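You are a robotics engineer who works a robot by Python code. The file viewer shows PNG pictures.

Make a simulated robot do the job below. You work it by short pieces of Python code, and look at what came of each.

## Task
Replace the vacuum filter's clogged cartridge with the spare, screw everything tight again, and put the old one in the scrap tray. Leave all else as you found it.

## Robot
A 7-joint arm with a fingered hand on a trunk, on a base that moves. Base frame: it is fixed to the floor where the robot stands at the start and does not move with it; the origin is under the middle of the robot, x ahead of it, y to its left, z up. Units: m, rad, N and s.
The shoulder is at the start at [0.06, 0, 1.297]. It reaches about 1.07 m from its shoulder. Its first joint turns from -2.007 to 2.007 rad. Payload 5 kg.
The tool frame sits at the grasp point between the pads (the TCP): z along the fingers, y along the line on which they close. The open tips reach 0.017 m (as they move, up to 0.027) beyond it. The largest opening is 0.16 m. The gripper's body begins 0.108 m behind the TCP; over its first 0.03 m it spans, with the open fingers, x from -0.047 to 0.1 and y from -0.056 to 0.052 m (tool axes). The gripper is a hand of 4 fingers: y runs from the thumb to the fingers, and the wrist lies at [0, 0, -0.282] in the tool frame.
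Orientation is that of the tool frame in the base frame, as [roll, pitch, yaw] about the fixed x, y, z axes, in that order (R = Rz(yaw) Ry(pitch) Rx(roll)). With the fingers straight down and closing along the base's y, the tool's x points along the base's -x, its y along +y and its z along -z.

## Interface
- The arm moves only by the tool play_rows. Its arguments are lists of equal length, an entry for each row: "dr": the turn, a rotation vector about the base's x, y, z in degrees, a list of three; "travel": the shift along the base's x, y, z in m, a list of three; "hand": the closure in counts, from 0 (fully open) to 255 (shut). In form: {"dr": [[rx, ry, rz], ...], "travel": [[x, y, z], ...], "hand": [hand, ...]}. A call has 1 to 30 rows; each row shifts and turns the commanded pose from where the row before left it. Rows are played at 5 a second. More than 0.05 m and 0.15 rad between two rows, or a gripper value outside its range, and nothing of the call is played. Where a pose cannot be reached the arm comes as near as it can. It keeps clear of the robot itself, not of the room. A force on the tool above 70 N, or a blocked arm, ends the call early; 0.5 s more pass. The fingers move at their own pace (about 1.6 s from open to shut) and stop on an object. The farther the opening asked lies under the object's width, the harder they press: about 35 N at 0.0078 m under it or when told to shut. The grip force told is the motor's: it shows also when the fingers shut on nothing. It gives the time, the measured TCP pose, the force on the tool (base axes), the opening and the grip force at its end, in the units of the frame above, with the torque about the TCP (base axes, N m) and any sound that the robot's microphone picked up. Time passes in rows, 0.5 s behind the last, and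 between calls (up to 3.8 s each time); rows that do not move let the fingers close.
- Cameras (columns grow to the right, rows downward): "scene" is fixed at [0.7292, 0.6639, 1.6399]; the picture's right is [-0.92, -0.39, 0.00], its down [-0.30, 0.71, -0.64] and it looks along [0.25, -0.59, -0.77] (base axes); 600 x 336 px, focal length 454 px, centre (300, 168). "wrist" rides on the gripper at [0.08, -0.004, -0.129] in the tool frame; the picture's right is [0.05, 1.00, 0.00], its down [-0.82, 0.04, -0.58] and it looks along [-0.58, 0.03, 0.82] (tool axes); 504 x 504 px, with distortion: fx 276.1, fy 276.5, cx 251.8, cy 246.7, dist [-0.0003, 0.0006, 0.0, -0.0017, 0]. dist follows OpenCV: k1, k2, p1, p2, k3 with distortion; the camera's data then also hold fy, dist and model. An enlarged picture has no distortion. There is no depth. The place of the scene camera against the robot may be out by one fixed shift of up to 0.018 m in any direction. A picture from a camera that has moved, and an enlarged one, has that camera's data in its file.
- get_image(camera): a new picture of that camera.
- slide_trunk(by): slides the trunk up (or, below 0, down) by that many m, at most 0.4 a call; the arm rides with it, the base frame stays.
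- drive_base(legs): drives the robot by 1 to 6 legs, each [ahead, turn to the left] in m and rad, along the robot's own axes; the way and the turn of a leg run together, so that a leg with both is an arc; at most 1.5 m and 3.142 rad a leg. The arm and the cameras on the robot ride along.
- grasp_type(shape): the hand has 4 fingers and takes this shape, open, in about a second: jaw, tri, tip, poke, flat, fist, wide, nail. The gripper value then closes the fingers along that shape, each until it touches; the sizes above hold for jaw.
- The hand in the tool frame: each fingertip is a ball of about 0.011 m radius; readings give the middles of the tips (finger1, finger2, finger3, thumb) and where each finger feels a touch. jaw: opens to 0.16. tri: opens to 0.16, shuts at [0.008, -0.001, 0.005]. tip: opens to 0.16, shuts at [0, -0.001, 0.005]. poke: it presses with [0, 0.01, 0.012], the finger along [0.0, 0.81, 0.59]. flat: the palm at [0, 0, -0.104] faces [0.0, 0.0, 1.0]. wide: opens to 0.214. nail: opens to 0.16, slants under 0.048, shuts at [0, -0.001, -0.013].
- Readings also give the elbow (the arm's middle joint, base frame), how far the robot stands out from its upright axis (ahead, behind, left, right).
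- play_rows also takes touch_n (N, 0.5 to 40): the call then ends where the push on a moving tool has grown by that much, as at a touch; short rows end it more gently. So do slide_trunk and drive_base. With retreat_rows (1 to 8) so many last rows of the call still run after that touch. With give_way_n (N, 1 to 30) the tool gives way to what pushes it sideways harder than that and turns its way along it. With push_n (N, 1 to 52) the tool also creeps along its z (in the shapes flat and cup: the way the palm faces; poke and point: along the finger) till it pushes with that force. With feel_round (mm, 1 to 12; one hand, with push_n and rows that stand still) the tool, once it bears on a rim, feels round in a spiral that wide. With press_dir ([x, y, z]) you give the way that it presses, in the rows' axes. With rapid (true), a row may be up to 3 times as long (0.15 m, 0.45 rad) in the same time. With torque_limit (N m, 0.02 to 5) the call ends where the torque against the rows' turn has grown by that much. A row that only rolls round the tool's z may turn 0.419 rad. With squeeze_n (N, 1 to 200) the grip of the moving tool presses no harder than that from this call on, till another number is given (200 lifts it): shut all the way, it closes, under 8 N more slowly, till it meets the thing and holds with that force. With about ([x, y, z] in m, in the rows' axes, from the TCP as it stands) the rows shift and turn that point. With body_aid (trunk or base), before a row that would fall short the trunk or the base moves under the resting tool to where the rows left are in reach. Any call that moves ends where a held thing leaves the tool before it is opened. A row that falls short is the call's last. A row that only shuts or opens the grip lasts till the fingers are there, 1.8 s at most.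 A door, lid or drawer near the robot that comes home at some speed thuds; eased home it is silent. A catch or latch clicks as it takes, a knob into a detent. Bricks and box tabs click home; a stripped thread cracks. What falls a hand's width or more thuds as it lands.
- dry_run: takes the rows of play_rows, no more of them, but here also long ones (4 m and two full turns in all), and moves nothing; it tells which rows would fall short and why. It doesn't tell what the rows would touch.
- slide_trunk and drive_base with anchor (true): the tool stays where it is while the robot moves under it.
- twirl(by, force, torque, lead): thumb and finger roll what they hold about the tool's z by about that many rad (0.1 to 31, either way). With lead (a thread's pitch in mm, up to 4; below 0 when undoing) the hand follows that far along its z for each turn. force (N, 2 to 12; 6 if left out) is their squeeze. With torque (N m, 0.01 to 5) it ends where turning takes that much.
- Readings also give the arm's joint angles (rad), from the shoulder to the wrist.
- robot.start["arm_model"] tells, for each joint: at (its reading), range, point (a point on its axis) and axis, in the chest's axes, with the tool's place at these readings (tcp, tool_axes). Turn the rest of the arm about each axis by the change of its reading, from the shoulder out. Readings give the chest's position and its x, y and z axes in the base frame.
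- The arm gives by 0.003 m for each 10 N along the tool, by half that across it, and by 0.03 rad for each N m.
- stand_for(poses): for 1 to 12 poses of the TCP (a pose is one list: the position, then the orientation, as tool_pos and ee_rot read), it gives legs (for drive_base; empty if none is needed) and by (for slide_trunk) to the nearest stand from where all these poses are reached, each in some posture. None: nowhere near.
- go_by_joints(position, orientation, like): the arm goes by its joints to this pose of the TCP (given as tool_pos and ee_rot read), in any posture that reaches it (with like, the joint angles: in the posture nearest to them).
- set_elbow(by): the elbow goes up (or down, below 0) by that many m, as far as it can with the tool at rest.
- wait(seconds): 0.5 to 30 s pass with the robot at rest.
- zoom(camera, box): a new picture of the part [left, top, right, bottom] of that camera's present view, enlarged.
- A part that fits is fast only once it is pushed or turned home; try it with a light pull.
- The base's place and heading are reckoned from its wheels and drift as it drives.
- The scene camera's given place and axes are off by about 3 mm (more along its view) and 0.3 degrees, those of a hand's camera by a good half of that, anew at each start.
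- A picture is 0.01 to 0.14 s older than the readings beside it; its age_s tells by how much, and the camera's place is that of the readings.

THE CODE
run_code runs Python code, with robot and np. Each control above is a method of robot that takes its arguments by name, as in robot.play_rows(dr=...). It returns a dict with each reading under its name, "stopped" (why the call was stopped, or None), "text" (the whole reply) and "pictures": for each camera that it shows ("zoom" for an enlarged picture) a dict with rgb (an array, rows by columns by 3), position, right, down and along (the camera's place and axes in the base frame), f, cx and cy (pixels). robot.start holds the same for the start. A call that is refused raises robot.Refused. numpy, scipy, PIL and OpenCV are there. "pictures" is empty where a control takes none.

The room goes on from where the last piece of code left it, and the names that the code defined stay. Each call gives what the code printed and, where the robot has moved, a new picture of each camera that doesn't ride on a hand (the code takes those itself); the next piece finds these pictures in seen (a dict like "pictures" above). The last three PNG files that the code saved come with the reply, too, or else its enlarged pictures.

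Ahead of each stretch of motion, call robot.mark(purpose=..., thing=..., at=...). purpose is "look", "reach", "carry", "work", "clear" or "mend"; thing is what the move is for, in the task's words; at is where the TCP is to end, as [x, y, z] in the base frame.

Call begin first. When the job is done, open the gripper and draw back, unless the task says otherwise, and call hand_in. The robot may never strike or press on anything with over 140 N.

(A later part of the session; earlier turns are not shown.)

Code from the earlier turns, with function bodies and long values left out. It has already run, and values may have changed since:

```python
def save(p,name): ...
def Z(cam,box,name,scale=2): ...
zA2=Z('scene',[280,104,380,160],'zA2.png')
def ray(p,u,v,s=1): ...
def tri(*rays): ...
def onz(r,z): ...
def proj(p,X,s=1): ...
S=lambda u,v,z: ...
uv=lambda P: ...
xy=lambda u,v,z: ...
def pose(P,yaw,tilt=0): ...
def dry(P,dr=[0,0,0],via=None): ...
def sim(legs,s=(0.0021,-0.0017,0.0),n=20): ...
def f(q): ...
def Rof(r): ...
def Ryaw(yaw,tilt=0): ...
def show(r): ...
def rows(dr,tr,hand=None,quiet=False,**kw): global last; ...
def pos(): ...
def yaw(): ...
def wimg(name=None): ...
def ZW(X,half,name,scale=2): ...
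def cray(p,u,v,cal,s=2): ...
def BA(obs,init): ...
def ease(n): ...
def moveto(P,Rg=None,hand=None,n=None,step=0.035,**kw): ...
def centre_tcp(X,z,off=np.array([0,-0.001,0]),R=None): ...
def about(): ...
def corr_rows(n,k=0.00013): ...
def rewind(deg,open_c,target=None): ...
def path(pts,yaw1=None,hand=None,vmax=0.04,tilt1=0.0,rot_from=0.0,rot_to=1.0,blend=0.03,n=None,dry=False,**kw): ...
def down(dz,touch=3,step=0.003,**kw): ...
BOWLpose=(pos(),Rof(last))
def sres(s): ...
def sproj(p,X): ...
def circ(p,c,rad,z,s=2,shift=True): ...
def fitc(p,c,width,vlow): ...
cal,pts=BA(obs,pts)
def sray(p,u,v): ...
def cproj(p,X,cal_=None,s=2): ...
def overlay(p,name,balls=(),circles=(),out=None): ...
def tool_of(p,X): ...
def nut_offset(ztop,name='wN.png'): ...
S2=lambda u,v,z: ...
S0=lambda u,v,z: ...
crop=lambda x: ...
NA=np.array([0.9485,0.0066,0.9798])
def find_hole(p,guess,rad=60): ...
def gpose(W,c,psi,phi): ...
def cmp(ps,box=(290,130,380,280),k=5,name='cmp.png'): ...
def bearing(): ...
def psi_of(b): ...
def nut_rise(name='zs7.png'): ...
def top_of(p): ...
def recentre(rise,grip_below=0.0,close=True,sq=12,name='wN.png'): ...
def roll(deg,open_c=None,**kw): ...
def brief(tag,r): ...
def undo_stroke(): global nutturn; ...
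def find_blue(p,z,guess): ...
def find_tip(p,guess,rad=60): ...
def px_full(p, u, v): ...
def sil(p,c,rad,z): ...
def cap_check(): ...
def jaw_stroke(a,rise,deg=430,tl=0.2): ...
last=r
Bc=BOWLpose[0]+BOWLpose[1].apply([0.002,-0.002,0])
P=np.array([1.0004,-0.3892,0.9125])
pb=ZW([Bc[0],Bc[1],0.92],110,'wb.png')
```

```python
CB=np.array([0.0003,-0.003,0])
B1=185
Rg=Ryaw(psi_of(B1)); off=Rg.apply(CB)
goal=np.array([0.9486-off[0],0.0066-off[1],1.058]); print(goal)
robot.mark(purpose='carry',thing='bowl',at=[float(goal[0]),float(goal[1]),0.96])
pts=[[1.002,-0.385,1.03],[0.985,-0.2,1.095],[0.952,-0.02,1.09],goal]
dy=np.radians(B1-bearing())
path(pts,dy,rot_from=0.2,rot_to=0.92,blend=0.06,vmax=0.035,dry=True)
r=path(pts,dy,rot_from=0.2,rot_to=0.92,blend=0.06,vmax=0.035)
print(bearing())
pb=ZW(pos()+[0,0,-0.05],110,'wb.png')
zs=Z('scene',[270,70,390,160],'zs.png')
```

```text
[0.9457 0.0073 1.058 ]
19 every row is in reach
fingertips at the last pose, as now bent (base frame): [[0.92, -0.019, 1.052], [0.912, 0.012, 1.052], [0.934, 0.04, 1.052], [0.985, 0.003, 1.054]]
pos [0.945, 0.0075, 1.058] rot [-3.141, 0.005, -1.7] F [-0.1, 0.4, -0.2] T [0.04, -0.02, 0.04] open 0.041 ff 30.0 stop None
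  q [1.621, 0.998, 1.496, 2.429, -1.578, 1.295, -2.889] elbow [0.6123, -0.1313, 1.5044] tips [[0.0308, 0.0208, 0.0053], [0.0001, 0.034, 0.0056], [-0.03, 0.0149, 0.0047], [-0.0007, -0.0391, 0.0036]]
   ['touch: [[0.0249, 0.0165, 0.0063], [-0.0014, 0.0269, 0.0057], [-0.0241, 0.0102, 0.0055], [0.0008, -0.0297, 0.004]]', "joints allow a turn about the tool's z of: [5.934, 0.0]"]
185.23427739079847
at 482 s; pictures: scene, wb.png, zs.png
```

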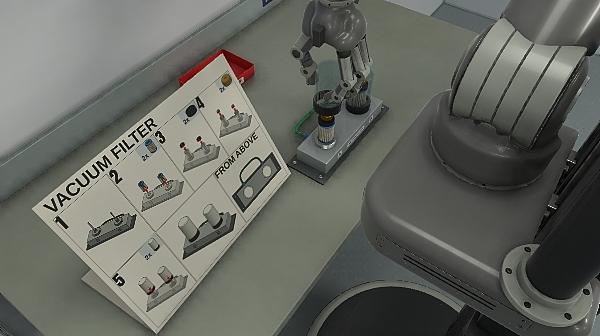

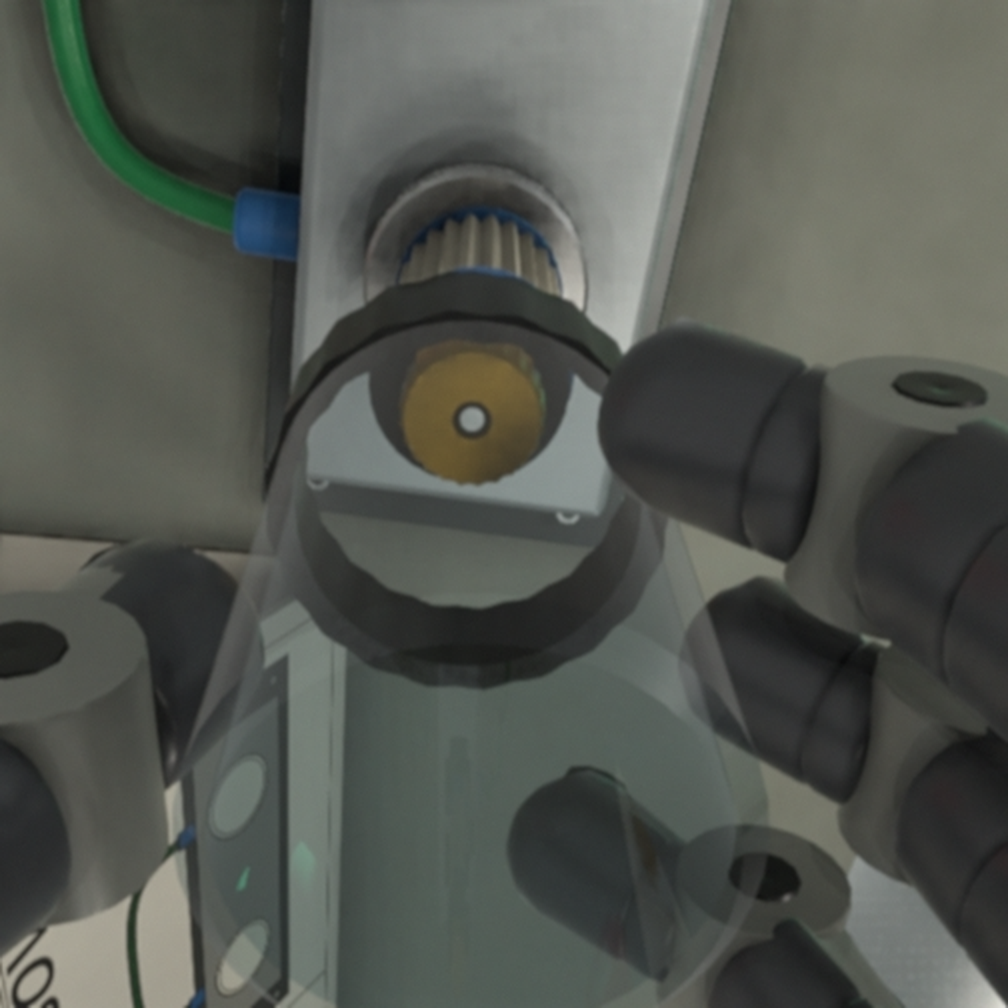

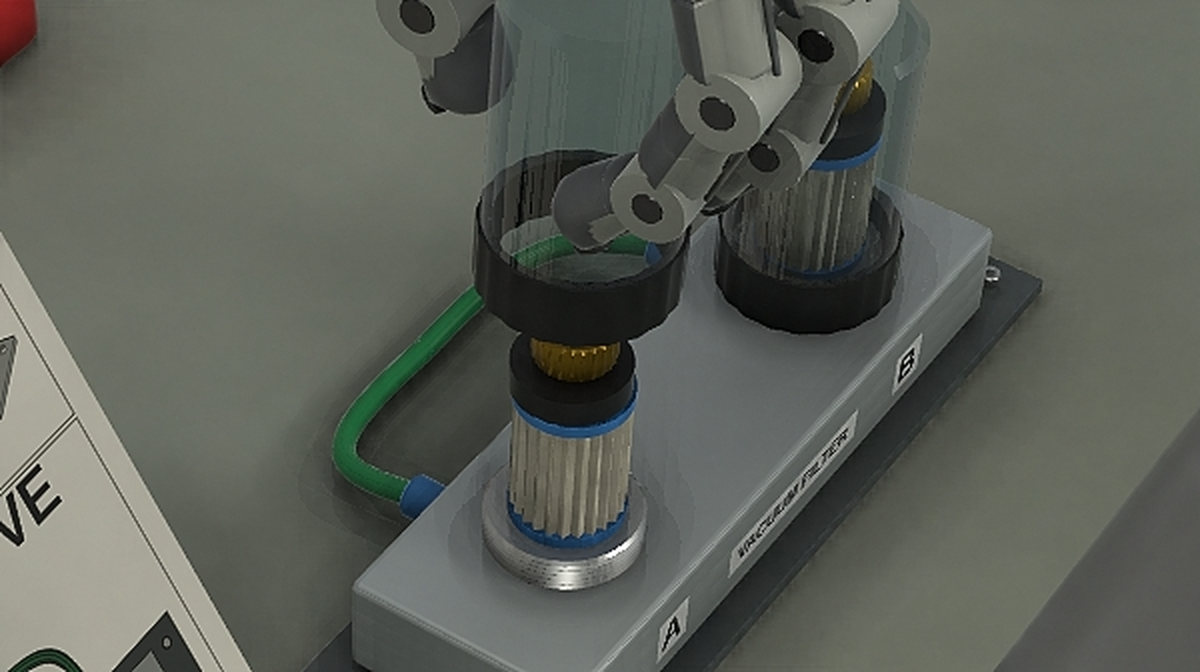

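```python
zb=pos()[2]-0.0595
overlay(pb,'ov.png',circles=[([0.9486,0.0066,zb],0.030),([0.9486,0.0066,zb],0.0245),([0.9486,0.0066,0.9798],0.012),([0.9486,0.0066,0.907],0.024),([0.9486,0.0066,zb+0.095],0.0275)])
print(onz(cray(pb,471,420,cal),0.9796))
print(sil(zs,(0.9486,0.0066),0.030,zb),sil(zs,(0.9486,0.0066),0.030,zb+0.018),sil(zs,(0.9486,0.0066),0.024,0.907), circ(zs,(0.9486,0.0066),0.030,zb)[:,1].max(), circ(zs,(0.9486,0.0066),0.024,0.895)[:,1].max())
```

```text
[0.949  0.0059 0.9796]
(np.float64(470.0952598526212), np.float64(688.6561250118893)) (np.float64(471.5081253054383), np.float64(693.3747764363843)) (np.float64(483.8163940292551), np.float64(646.3413064989234)) 349.88041871869416 591.3007972648832
at 482 s; pictures: ov.png
```

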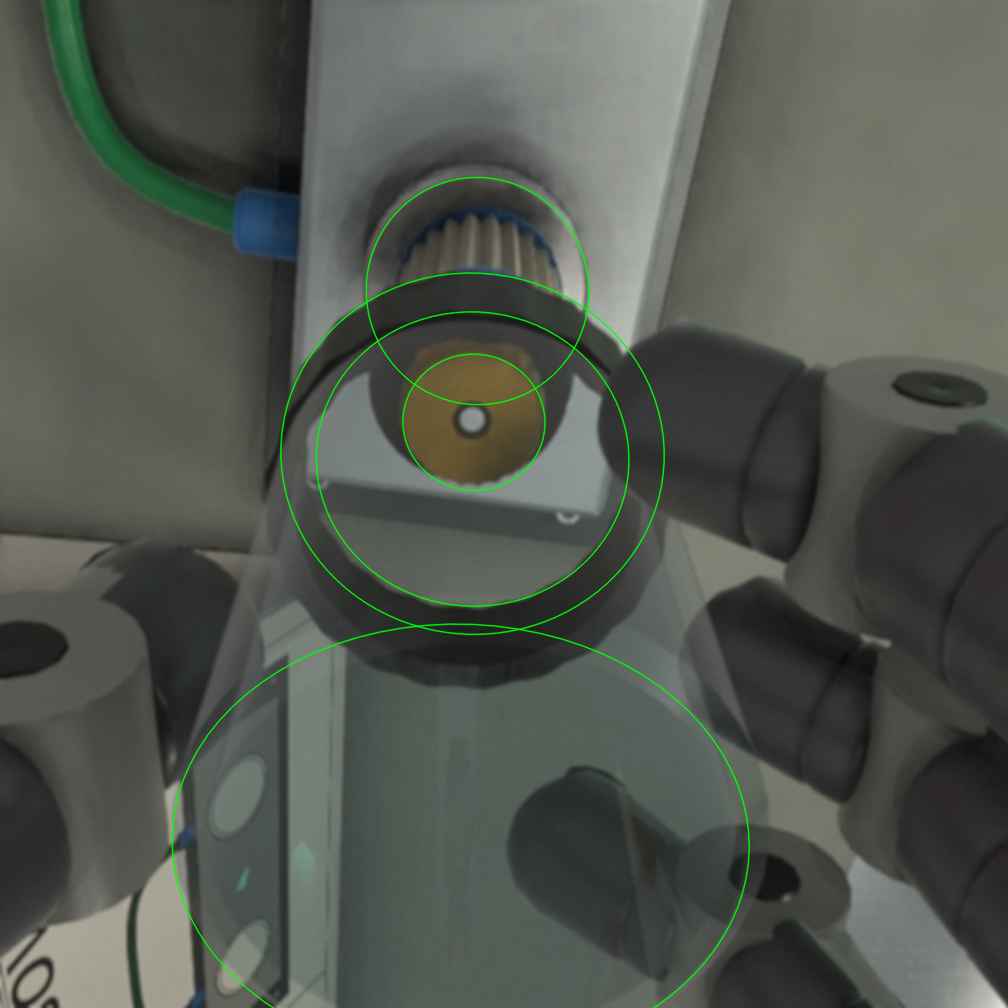

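```python
e=ease(8); d=np.array([0.0002,-0.0005,0.973-pos()[2]])
r=rows([[0,0,0]]*8,[d*k for k in e])
pb=ZW(pos()+[0,0,-0.05],110,'wb.png')
zb=pos()[2]-0.0595
overlay(pb,'ov.png',circles=[([0.9486,0.0066,zb],0.030),([0.9486,0.0066,0.9798],0.012),([0.9486,0.0066,0.895],0.024),([0.9486,0.0066,zb+0.095],0.0275)])
zs=Z('scene',[280,104,380,160],'zs.png')
print(sil(zs,(0.9486,0.0066),0.030,zb),sil(zs,(0.9486,0.0066),0.030,zb+0.018),sil(zs,(0.9486,0.0066),0.024,0.907), circ(zs,(0.9486,0.0066),0.030,zb)[:,1].max(), circ(zs,(0.9486,0.0066),0.024,0.895)[:,1].max())
```

```text
pos [0.9462, 0.0072, 0.9748] rot [3.141, 0.005, -1.699] F [-0.2, -0.5, -0.8] T [-0.01, 0.02, -0.02] open 0.041 ff 30.0 stop None
  q [1.497, 1.11, 1.244, 2.428, -1.805, 1.192, -2.728] elbow [0.6478, -0.1589, 1.4562] tips [[0.0308, 0.0208, 0.0053], [0.0001, 0.034, 0.0056], [-0.03, 0.0149, 0.0047], [-0.0007, -0.0391, 0.0036]]
   ['touch: [[0.0258, 0.0162, 0.0062], [-0.0006, 0.027, 0.0061], [-0.0242, 0.0095, 0.0046], [0.0006, -0.0296, 0.0037]]', "joints allow a turn about the tool's z of: [6.283, -0.175]"]
(np.float64(381.2453496350322), np.float64(709.8686503800491)) (np.float64(383.23139286047774), np.float64(716.500408926549)) (np.float64(412.9714187598015), np.float64(674.1701152964636)) 490.77805018382134 541.8959218467854
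at 484 s; pictures: scene, wb.png, ov.png, zs.png
```

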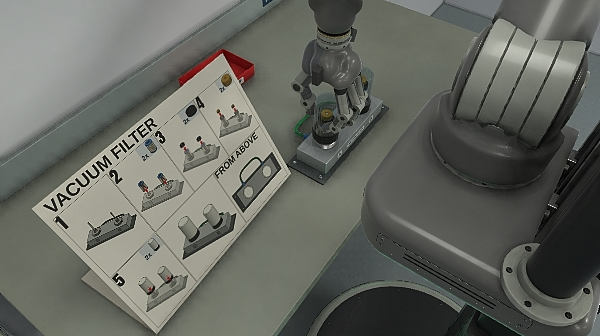

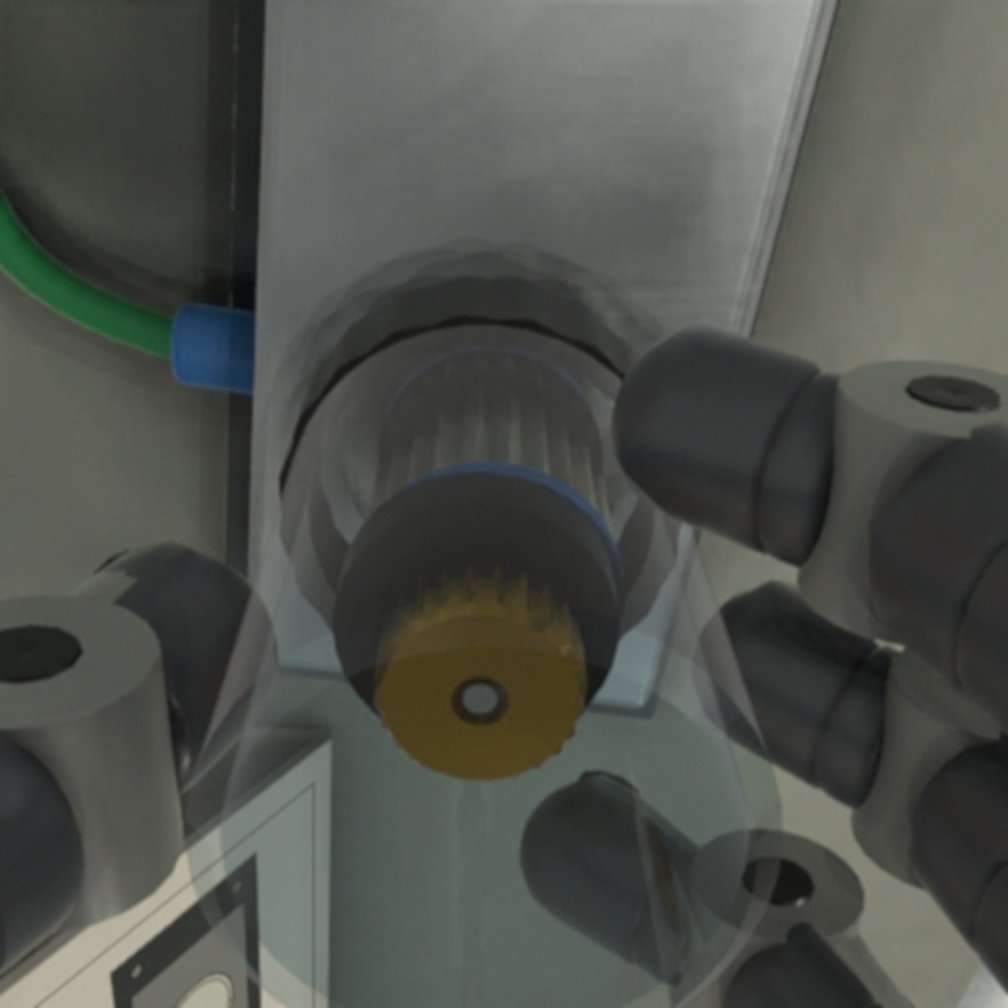

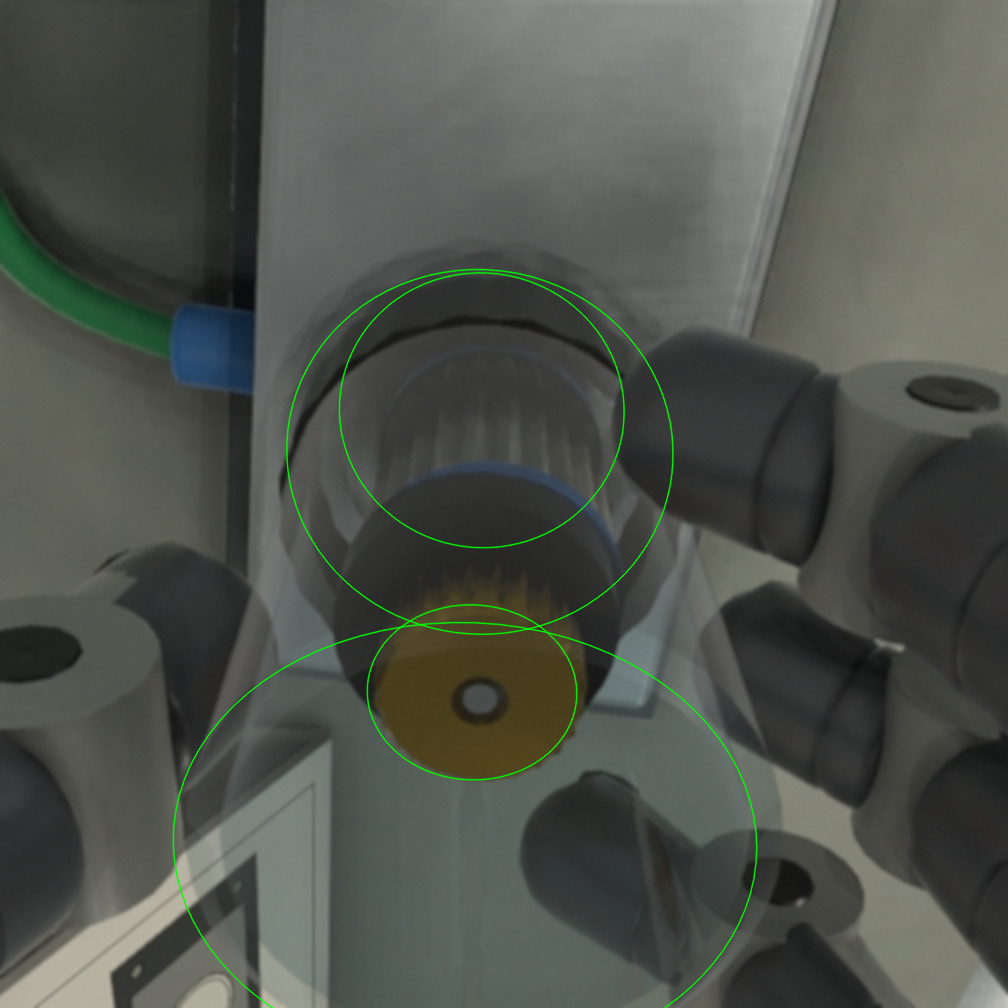

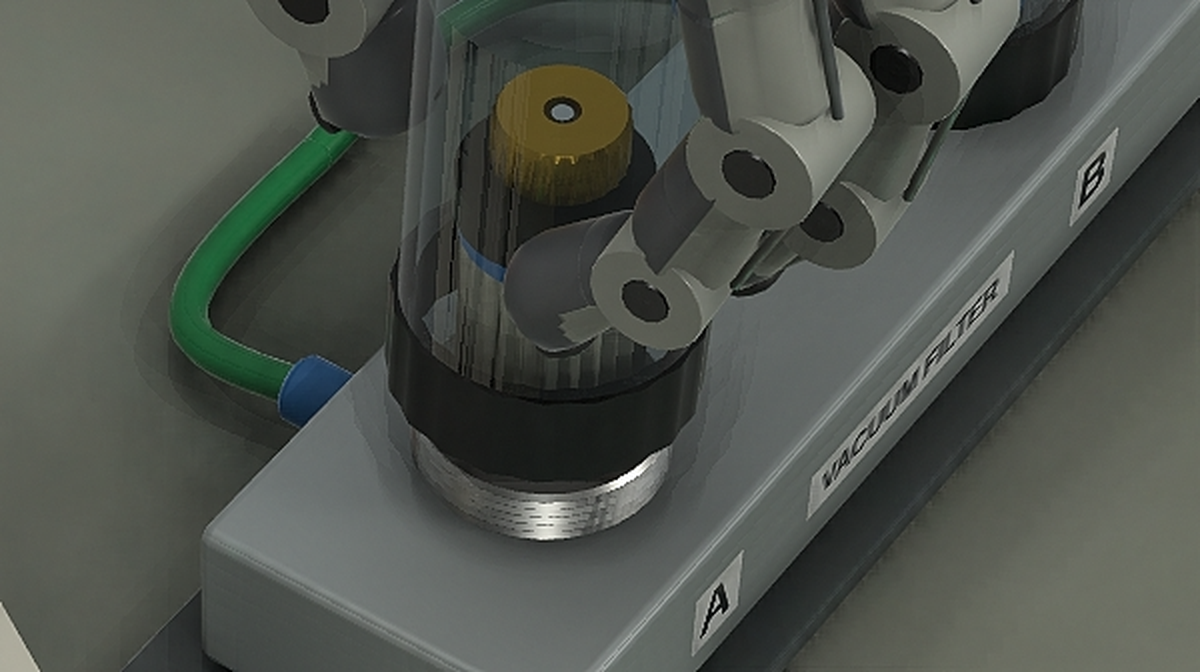

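```python
r=rows([[0,0,0]]*9,[[0,0,-0.003]]*3+[[0,0,-0.0015]]*6,touch_n=3)
zs=Z('scene',[280,104,380,160],'zs.png')
pb=ZW(pos()+[0,0,-0.05],110,'wb.png')
```

```text
pos [0.9444, 0.0091, 0.9595] rot [3.14, 0.004, -1.701] F [1.0, 0.5, -0.1] T [-0.1, 0.18, 0.02] open 0.041 ff 29.7 stop stopped in row 8: the force on the tool changed by as much as was asked; the commanded pose now lies on the row's line, as far along as the tool got
  q [1.468, 1.126, 1.201, 2.423, -1.841, 1.176, -2.695] elbow [0.6579, -0.1597, 1.4514] tips [[0.0308, 0.0208, 0.0053], [0.0001, 0.034, 0.0056], [-0.0304, 0.0155, 0.0061], [0.0003, -0.0397, 0.0035]]
   ['touch: [[0.0247, 0.0159, 0.0055], [-0.0007, 0.0264, 0.0054], [-0.0243, 0.0098, 0.0051], [0.0017, -0.0297, 0.0037]]', "joints allow a turn about the tool's z of: [5.76, -0.349]", "stopped in row 8: the force on the tool changed by as much as was asked; the commanded pose now lies on the row's line, as far along as the tool got"]
at 487 s; pictures: scene, zs.png, wb.png
```

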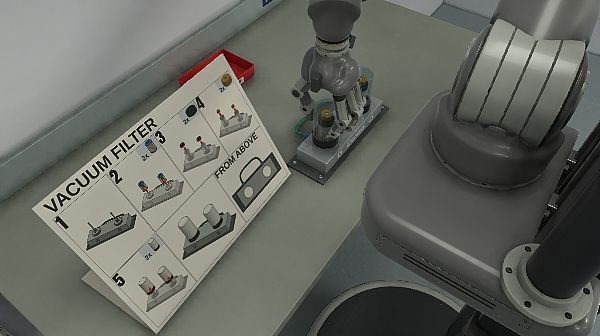

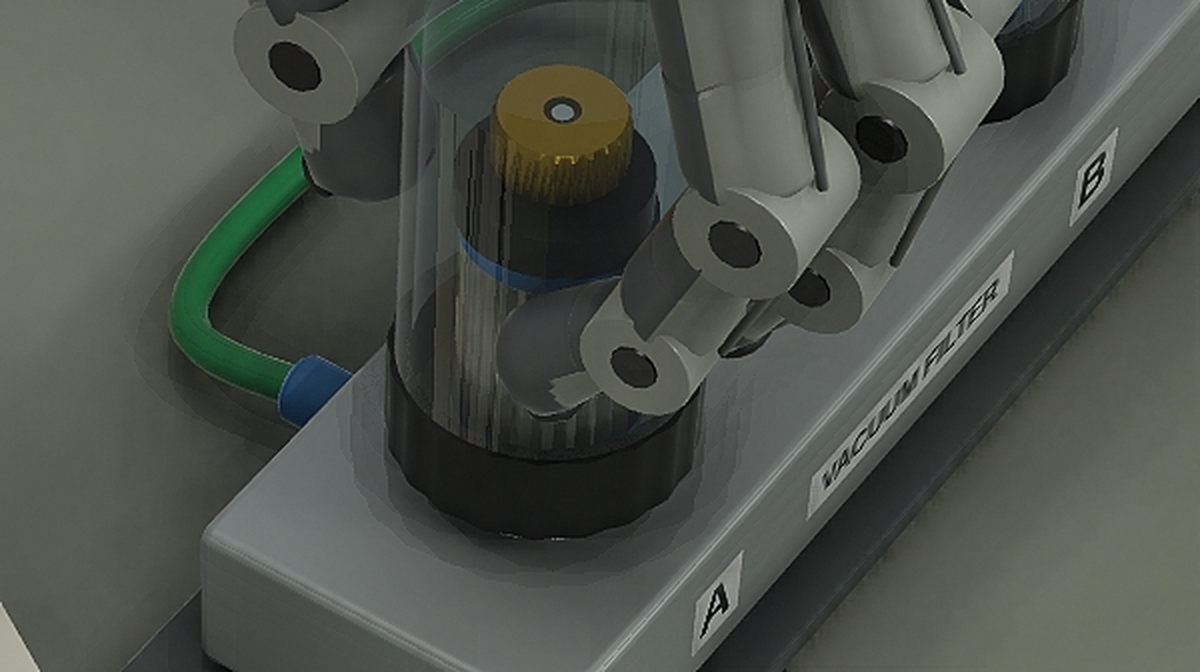

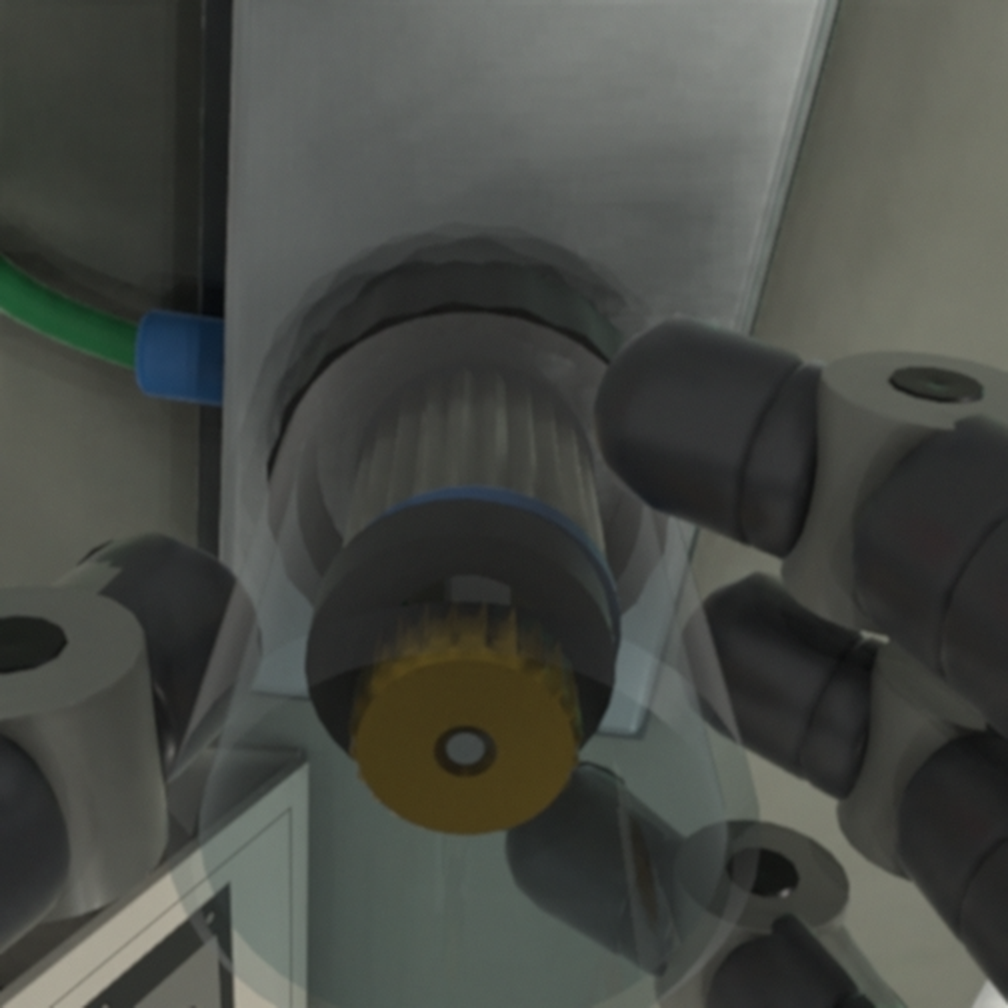

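```python
robot.mark(purpose='work',thing='bowl',at=[0.9486,0.0066,0.957])
def abB(): 
    a=Rof(last).apply([0.0011,-0.003,0]); a[2]=0; return [float(x) for x in a]
print(robot.dry_run(dr=[[0,0,-43]]*10,travel=[[0,0,0]]*10,hand=[255]*10)['text'])
r=rows([[0,0,-8.2]]*30,[[0,0,0]]*30,about=abB(),push_n=3,press_dir=[0,0,-1],torque_limit=0.5); print(bearing())
zs=Z('scene',[280,104,380,160],'zs.png')
```

```text
every row is in reach
fingertips at the last pose, as now bent (base frame): [[0.911, 0.021, 0.953], [0.938, 0.041, 0.953], [0.971, 0.029, 0.954], [0.954, -0.032, 0.955]]
pos [0.947, 0.0033, 0.9587] rot [3.14, 0.005, 0.287] F [-4.3, -0.6, 1.0] T [-0.09, -0.05, 0.09] open 0.0406 ff 30.2 stop None
  q [1.566, 1.443, 1.346, 2.414, -2.124, 1.588, 1.442] elbow [0.6167, -0.1866, 1.3423] tips [[0.0297, 0.0199, 0.0059], [0.0001, 0.034, 0.0056], [-0.0299, 0.0148, 0.0059], [0.0003, -0.0397, 0.0035]]
   ['touch: [[0.0246, 0.0152, 0.0065], [-0.0012, 0.026, 0.0064], [-0.024, 0.0092, 0.0061], [0.0003, -0.0309, 0.004]]', "joints allow a turn about the tool's z of: [1.92, -4.538]"]
299.08161732548183
at 493 s; pictures: scene, zs.png
```

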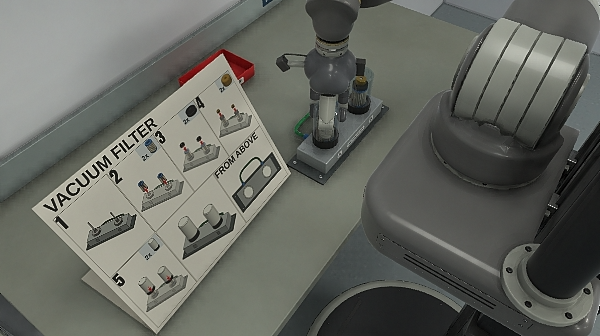

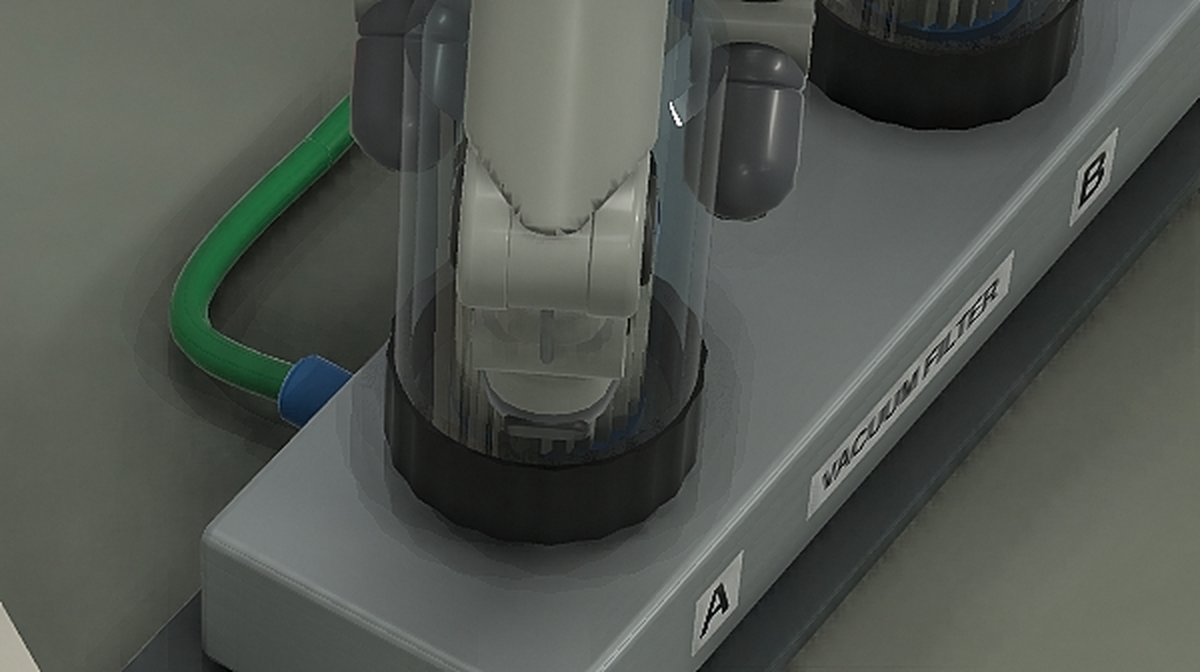

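```python
def collar(p):
    a=np.asarray(p['rgb']).astype(float).mean(2)[:,262:284].mean(1)
    i0=255; seg=a[i0:295]; thr=(seg[:5].mean()+seg[-5:].mean())/2; i=np.argmax(seg>thr)
    return 2*(i0+i-(seg[i]-thr)/(seg[i]-seg[i-1])+0.5)
print('ref',collar(zA2),'now',collar(zs))
r=rows([[0,0,-8.1]]*13,[[0,0,0]]*13,about=abB(),push_n=3,press_dir=[0,0,-1],torque_limit=0.5); print(bearing())
zs=Z('scene',[280,104,380,160],'zs.png'); print(collar(zs))
print(last['tool_pos'],abB())
```

```text
ref 560.9171232876712 now 561.0083333333333
pos [0.9441, 0.0084, 0.9581] rot [3.139, 0.006, -1.549] F [-0.2, 1.9, 2.9] T [-0.02, 0.09, 0.11] open 0.0406 ff 29.9 stop None
  q [1.625, 1.768, 1.461, 2.421, -2.45, 2.019, 3.033] elbow [0.6009, -0.1777, 1.2176] tips [[0.0297, 0.0199, 0.0059], [0.0001, 0.034, 0.0056], [-0.0299, 0.0148, 0.0059], [0.0003, -0.0397, 0.0035]]
   ['touch: [[0.0248, 0.0148, 0.006], [-0.0007, 0.0264, 0.0057], [-0.0241, 0.0106, 0.0063], [0.0009, -0.0313, 0.0041]]', "joints allow a turn about the tool's z of: [0.175, -6.283]"]
193.88700116463323
560.6825581395349
[0.9441, 0.0084, 0.9581] [0.0030232499405148864, -0.0010342886815759057, 0.0]
at 496 s; pictures: scene, zs.png
```

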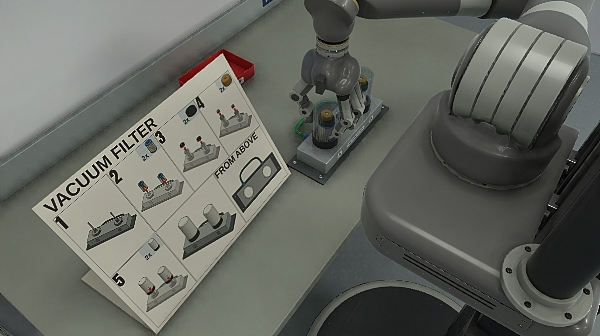

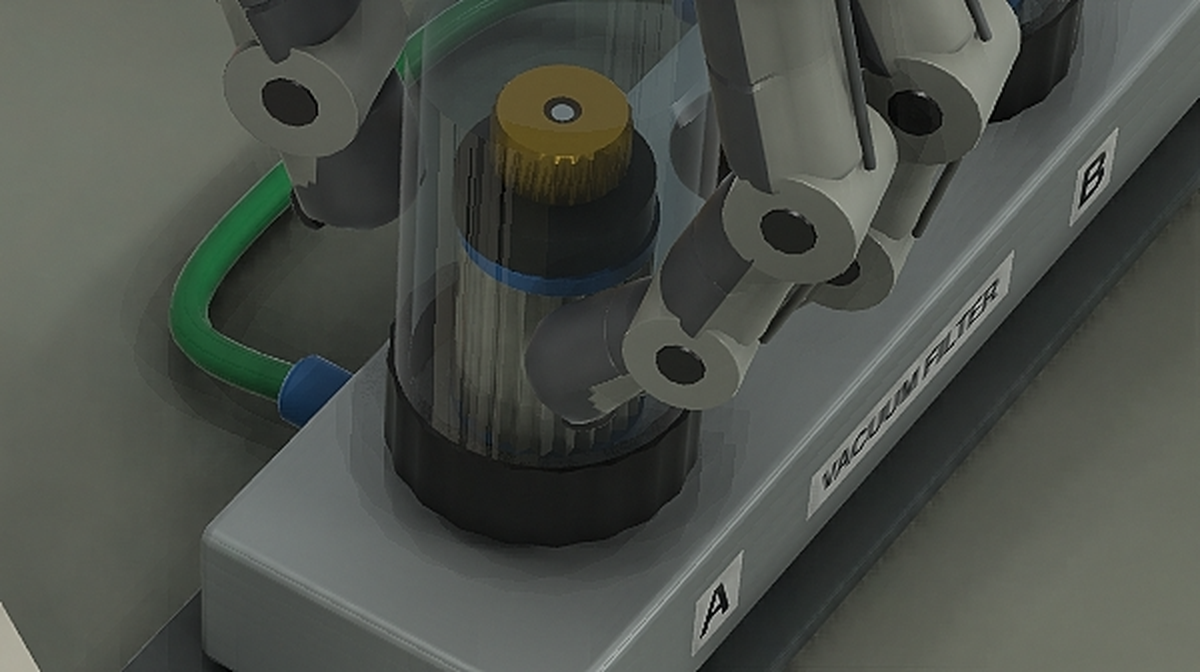

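```python
def collar(p):
    a=np.asarray(p['rgb']).astype(float).mean(2)[:,262:284].mean(1)
    seg=a[255:295]; g=np.diff(seg); i=int(np.argmax(g/(seg[:-1]+5))); w=np.clip(g[i-1:i+2],0,None)
    return 2*(255+i+1+(w[2]-w[0])/w.sum())
print('ref',collar(zA2),'now',collar(zs))
r=rewind(350,122); print(bearing())
zs=Z('scene',[280,104,380,160],'zs.png'); print(collar(zs))
pb=ZW(pos()+[0,0,-0.03],110,'wb.png')
c=find_hole(pb,cproj(pb,NA),rad=50); X=onz(cray(pb,*c,cal),0.9796); print(c,X,tool_of(pb,X))
```

```text
ref 560.4273898826698 now 546.8749251944943
pos [0.946, 0.0084, 0.9559] rot [3.139, 0.004, -1.716] F [1.0, -0.7, -0.4] T [0.02, 0.05, -0.02] open 0.0835 ff 0.0 stop None
  q [1.407, 1.014, 1.117, 2.419, -1.745, 1.021, -2.639] elbow [0.6776, -0.1412, 1.4882] tips [[0.03, 0.0519, 0.0063], [0.0008, 0.0526, 0.0063], [-0.0301, 0.052, 0.0066], [-0.0004, -0.055, 0.0036]]
   ["joints allow a turn about the tool's z of: [6.283, -0.349]"]
184.3183088928292
546.7738755391251
[472. 718.] [0.9483 0.0056 0.9796] [ 0.0023 -0.0026 -0.0237]
at 502 s; pictures: scene, zs.png, wb.png
```

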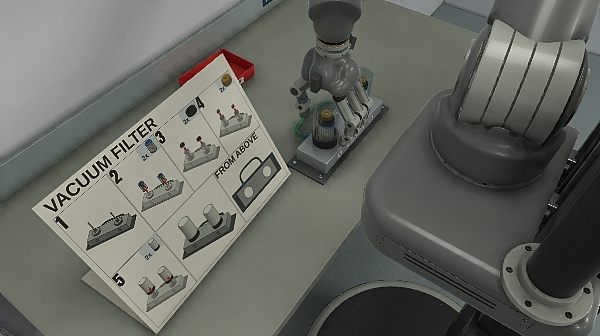

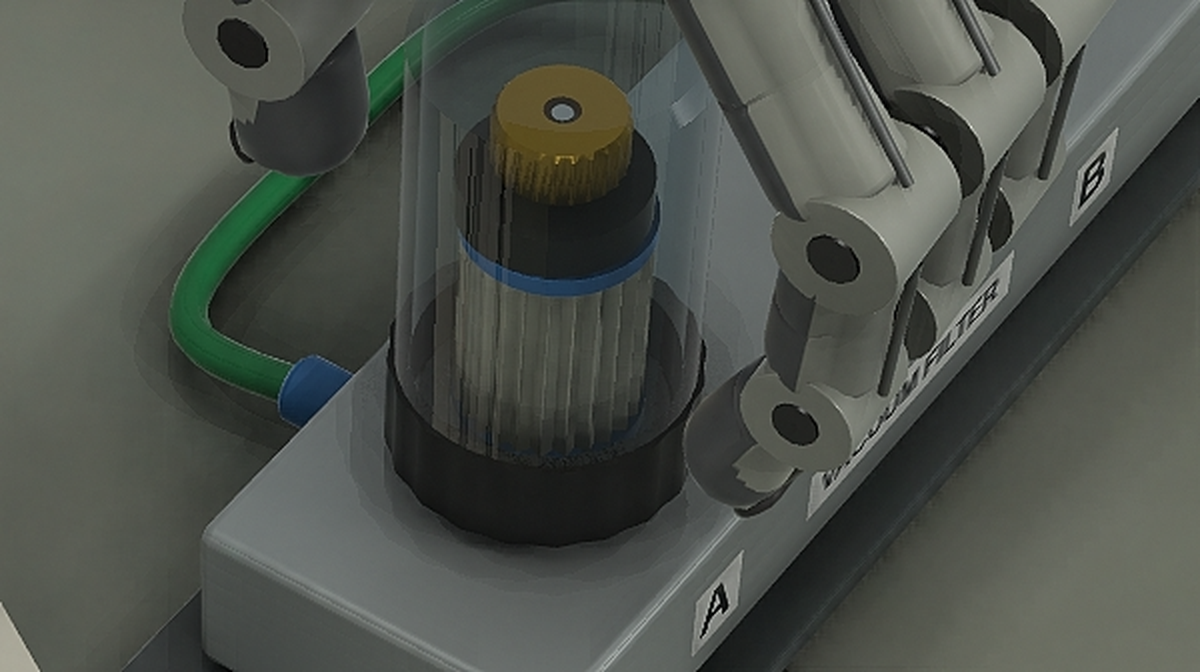

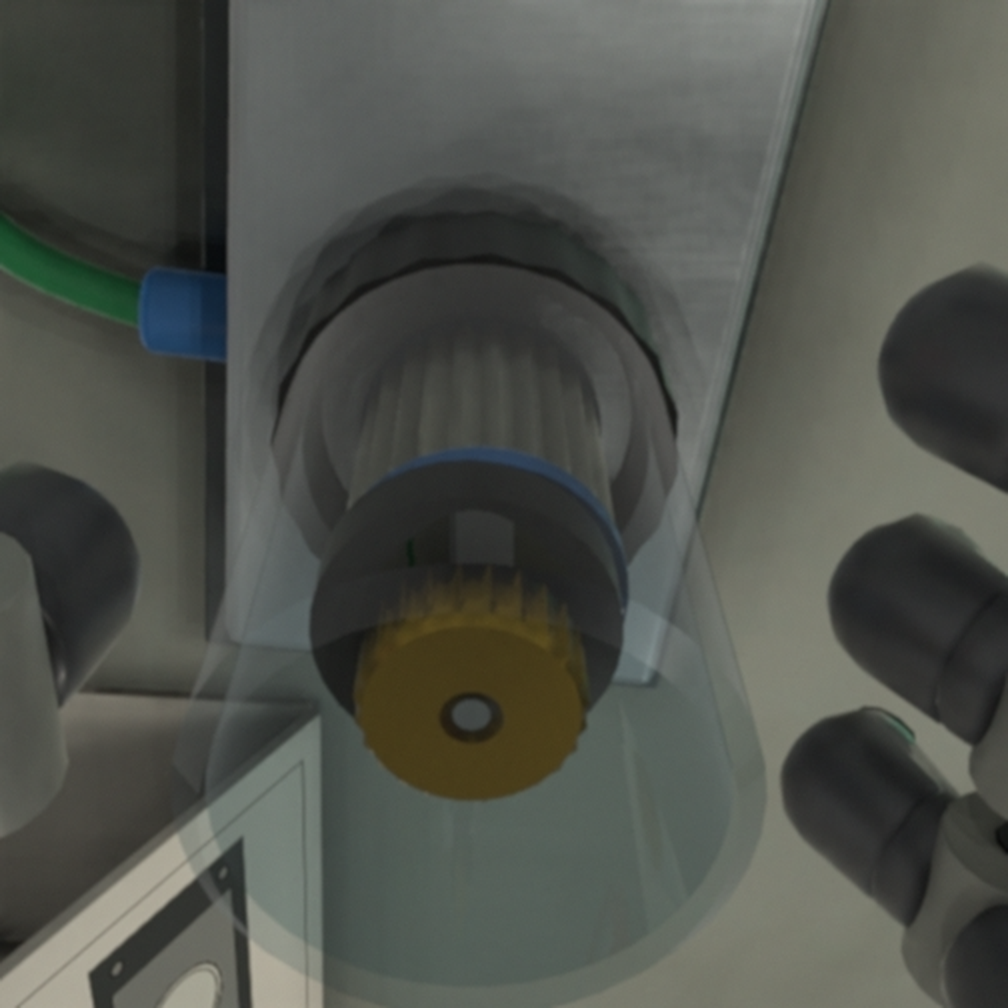

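```python
d=Rof(last).apply([0.0025,-0.0021,0]); d[2]=0
r=rows([[0,0,0]]*6,[d*0.6,d*0.4]+[[0,0,0]]*4,hand=[135,255,255,255,255,255],squeeze_n=30)
if r['finger_force']>20:
    r=roll(-352,push_n=2,press_dir=[0,0,-1],torque_limit=0.6); show(r); print(bearing())
zs=Z('scene',[280,104,380,160],'zs.png'); print(collar(zs))
```

```text
pos [0.9461, 0.0054, 0.9565] rot [3.137, 0.005, -1.721] F [-0.7, -0.8, -0.1] T [0.0, -0.01, 0.01] open 0.0501 ff 0.1 stop None
  q [1.407, 1.014, 1.117, 2.412, -1.74, 1.021, -2.644] elbow [0.6741, -0.1428, 1.4893] tips [[0.0294, 0.0292, 0.0074], [0.0001, 0.038, 0.0071], [-0.0303, 0.0301, 0.0072], [0.0002, -0.0406, 0.0035]]
   ['mean force: [-0.01, -0.1, -0.07]', "joints allow a turn about the tool's z of: [6.283, -0.349]"]
546.8042578356002
at 503 s; pictures: scene, zs.png
```

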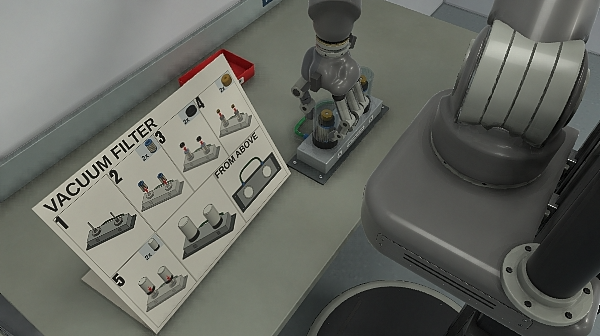

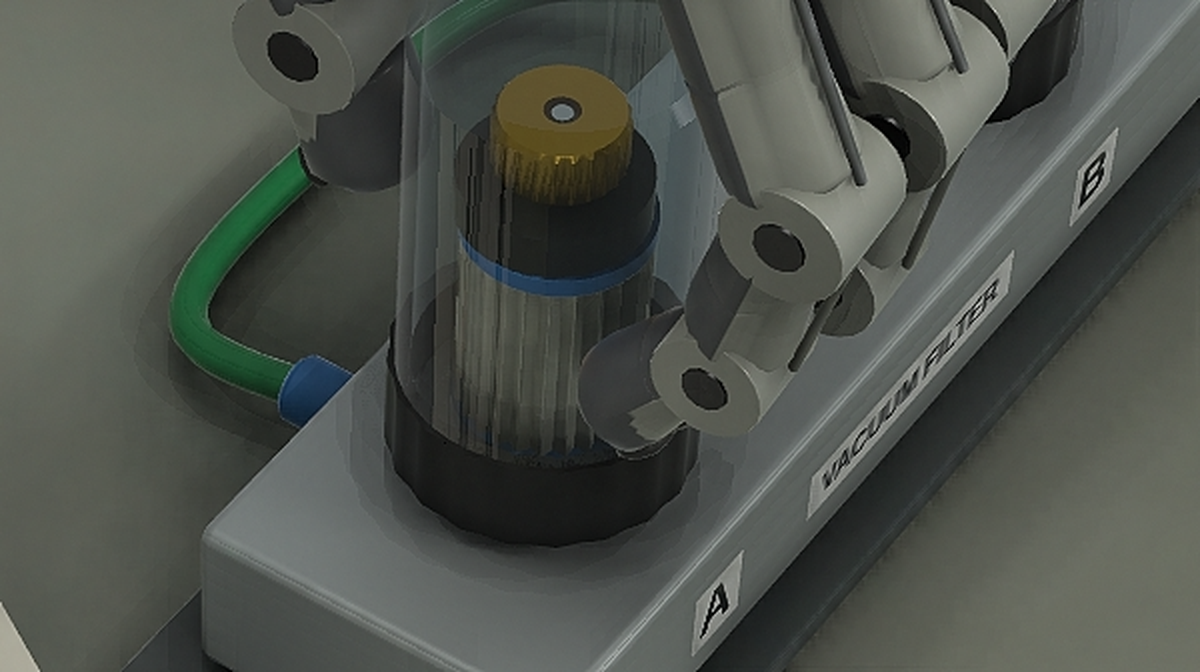

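```python
r=rows([[0,0,0]]*3,[[0,0,0]]*3,hand=255,squeeze_n=30)
if r['finger_force']>20:
    r=roll(-352,push_n=2,press_dir=[0,0,-1],torque_limit=0.6); show(r); print(bearing())
zs=Z('scene',[280,104,380,160],'zs.png'); print(collar(zs))
```

```text
pos [0.946, 0.0053, 0.956] rot [3.137, 0.005, -1.721] F [0.1, -0.8, 0.2] T [0.01, 0.06, -0.02] open 0.0416 ff 29.7 stop None
  q [1.407, 1.014, 1.115, 2.412, -1.742, 1.021, -2.644] elbow [0.6741, -0.1428, 1.4893] tips [[0.0305, 0.0178, 0.0059], [0.0003, 0.0376, 0.0059], [-0.0297, 0.0234, 0.0062], [-0.0004, -0.0382, 0.0037]]
   ['mean force: [-0.63, -0.13, -0.01]', 'touch: [[0.0225, 0.0134, 0.0059], [-0.0013, 0.0291, 0.0065], [-0.0251, 0.0164, 0.0056], [-0.0024, -0.0288, 0.0045]]', "joints allow a turn about the tool's z of: [6.283, -0.349]"]
pos [0.9462, -0.0005, 0.955] rot [3.139, 0.005, -1.599] F [-3.1, -11.9, 19.5] T [0.2, 0.47, 0.07] open 0.0393 ff 29.8 stop None
  q [1.634, 1.806, 1.47, 2.402, -2.494, 2.063, 3.025] elbow [0.5924, -0.174, 1.2073] tips [[0.0297, 0.0041, 0.0009], [0.0005, 0.0335, 0.0052], [-0.0294, 0.0271, 0.0071], [0.0001, -0.0364, 0.0045]]
   ['touch: [-, [-0.003, 0.0271, 0.0054], [-0.0262, 0.0206, 0.0073], [-0.0023, -0.0284, 0.0038]]', "joints allow a turn about the tool's z of: [0.0, -6.283]"]
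191.02206364279087
553.4920906370244
at 510 s; pictures: scene, zs.png
```

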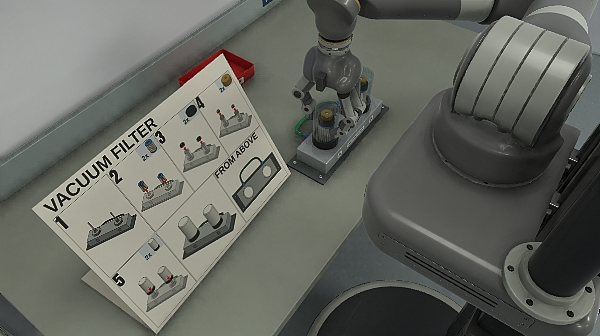

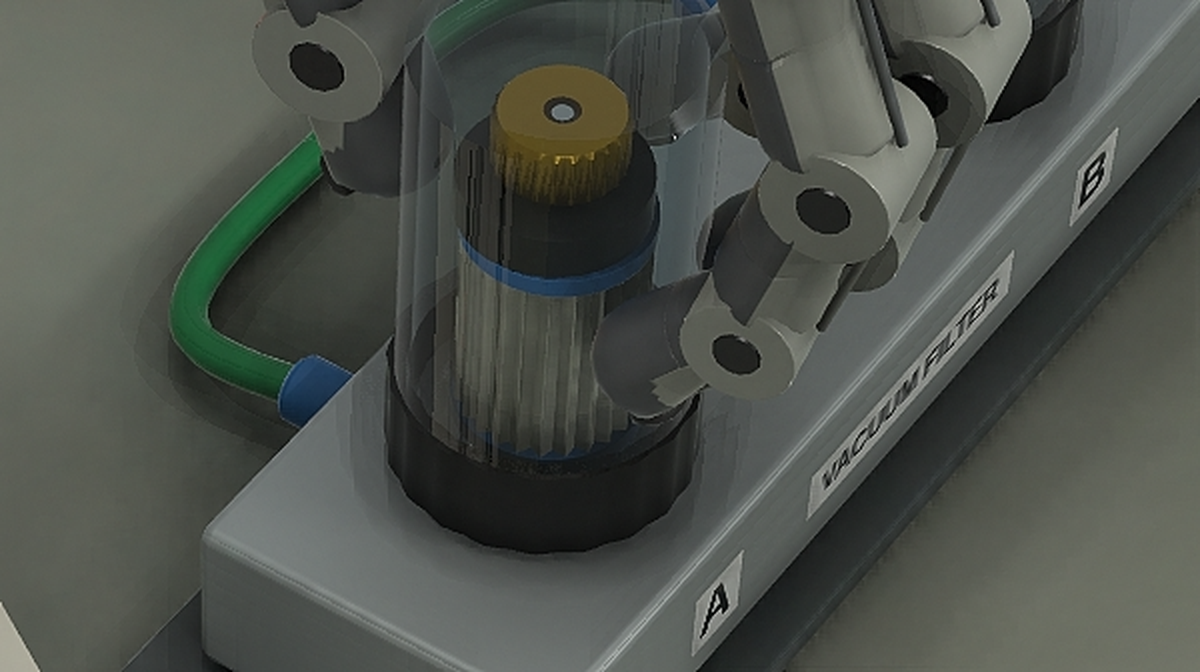

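```python
r=rewind(350,122); print(bearing())
zs=Z('scene',[280,104,380,160],'zs.png'); print(collar(zs))
pb=ZW(pos()+[0,0,-0.03],110,'wb.png')
c=find_hole(pb,cproj(pb,NA),rad=50); X=onz(cray(pb,*c,cal),0.9796); print(c,X,tool_of(pb,X))
```

```text
pos [0.9469, 0.0039, 0.9487] rot [-3.14, 0.006, -1.749] F [0.8, 0.7, -0.1] T [-0.03, 0.0, 0.02] open 0.0844 ff 0.0 stop None
  q [1.388, 1.014, 1.086, 2.409, -1.754, 0.991, -2.592] elbow [0.6833, -0.1428, 1.4874] tips [[0.0298, 0.0523, 0.0066], [0.0003, 0.053, 0.0066], [-0.0305, 0.053, 0.0074], [0.0003, -0.0545, 0.0036]]
   ["joints allow a turn about the tool's z of: [6.109, -0.349]"]
182.42640646556558
553.3299578059072
[497. 792.] [0.947  0.0056 0.9796] [-0.0018  0.0001 -0.0309]
at 516 s; pictures: scene, zs.png, wb.png
```

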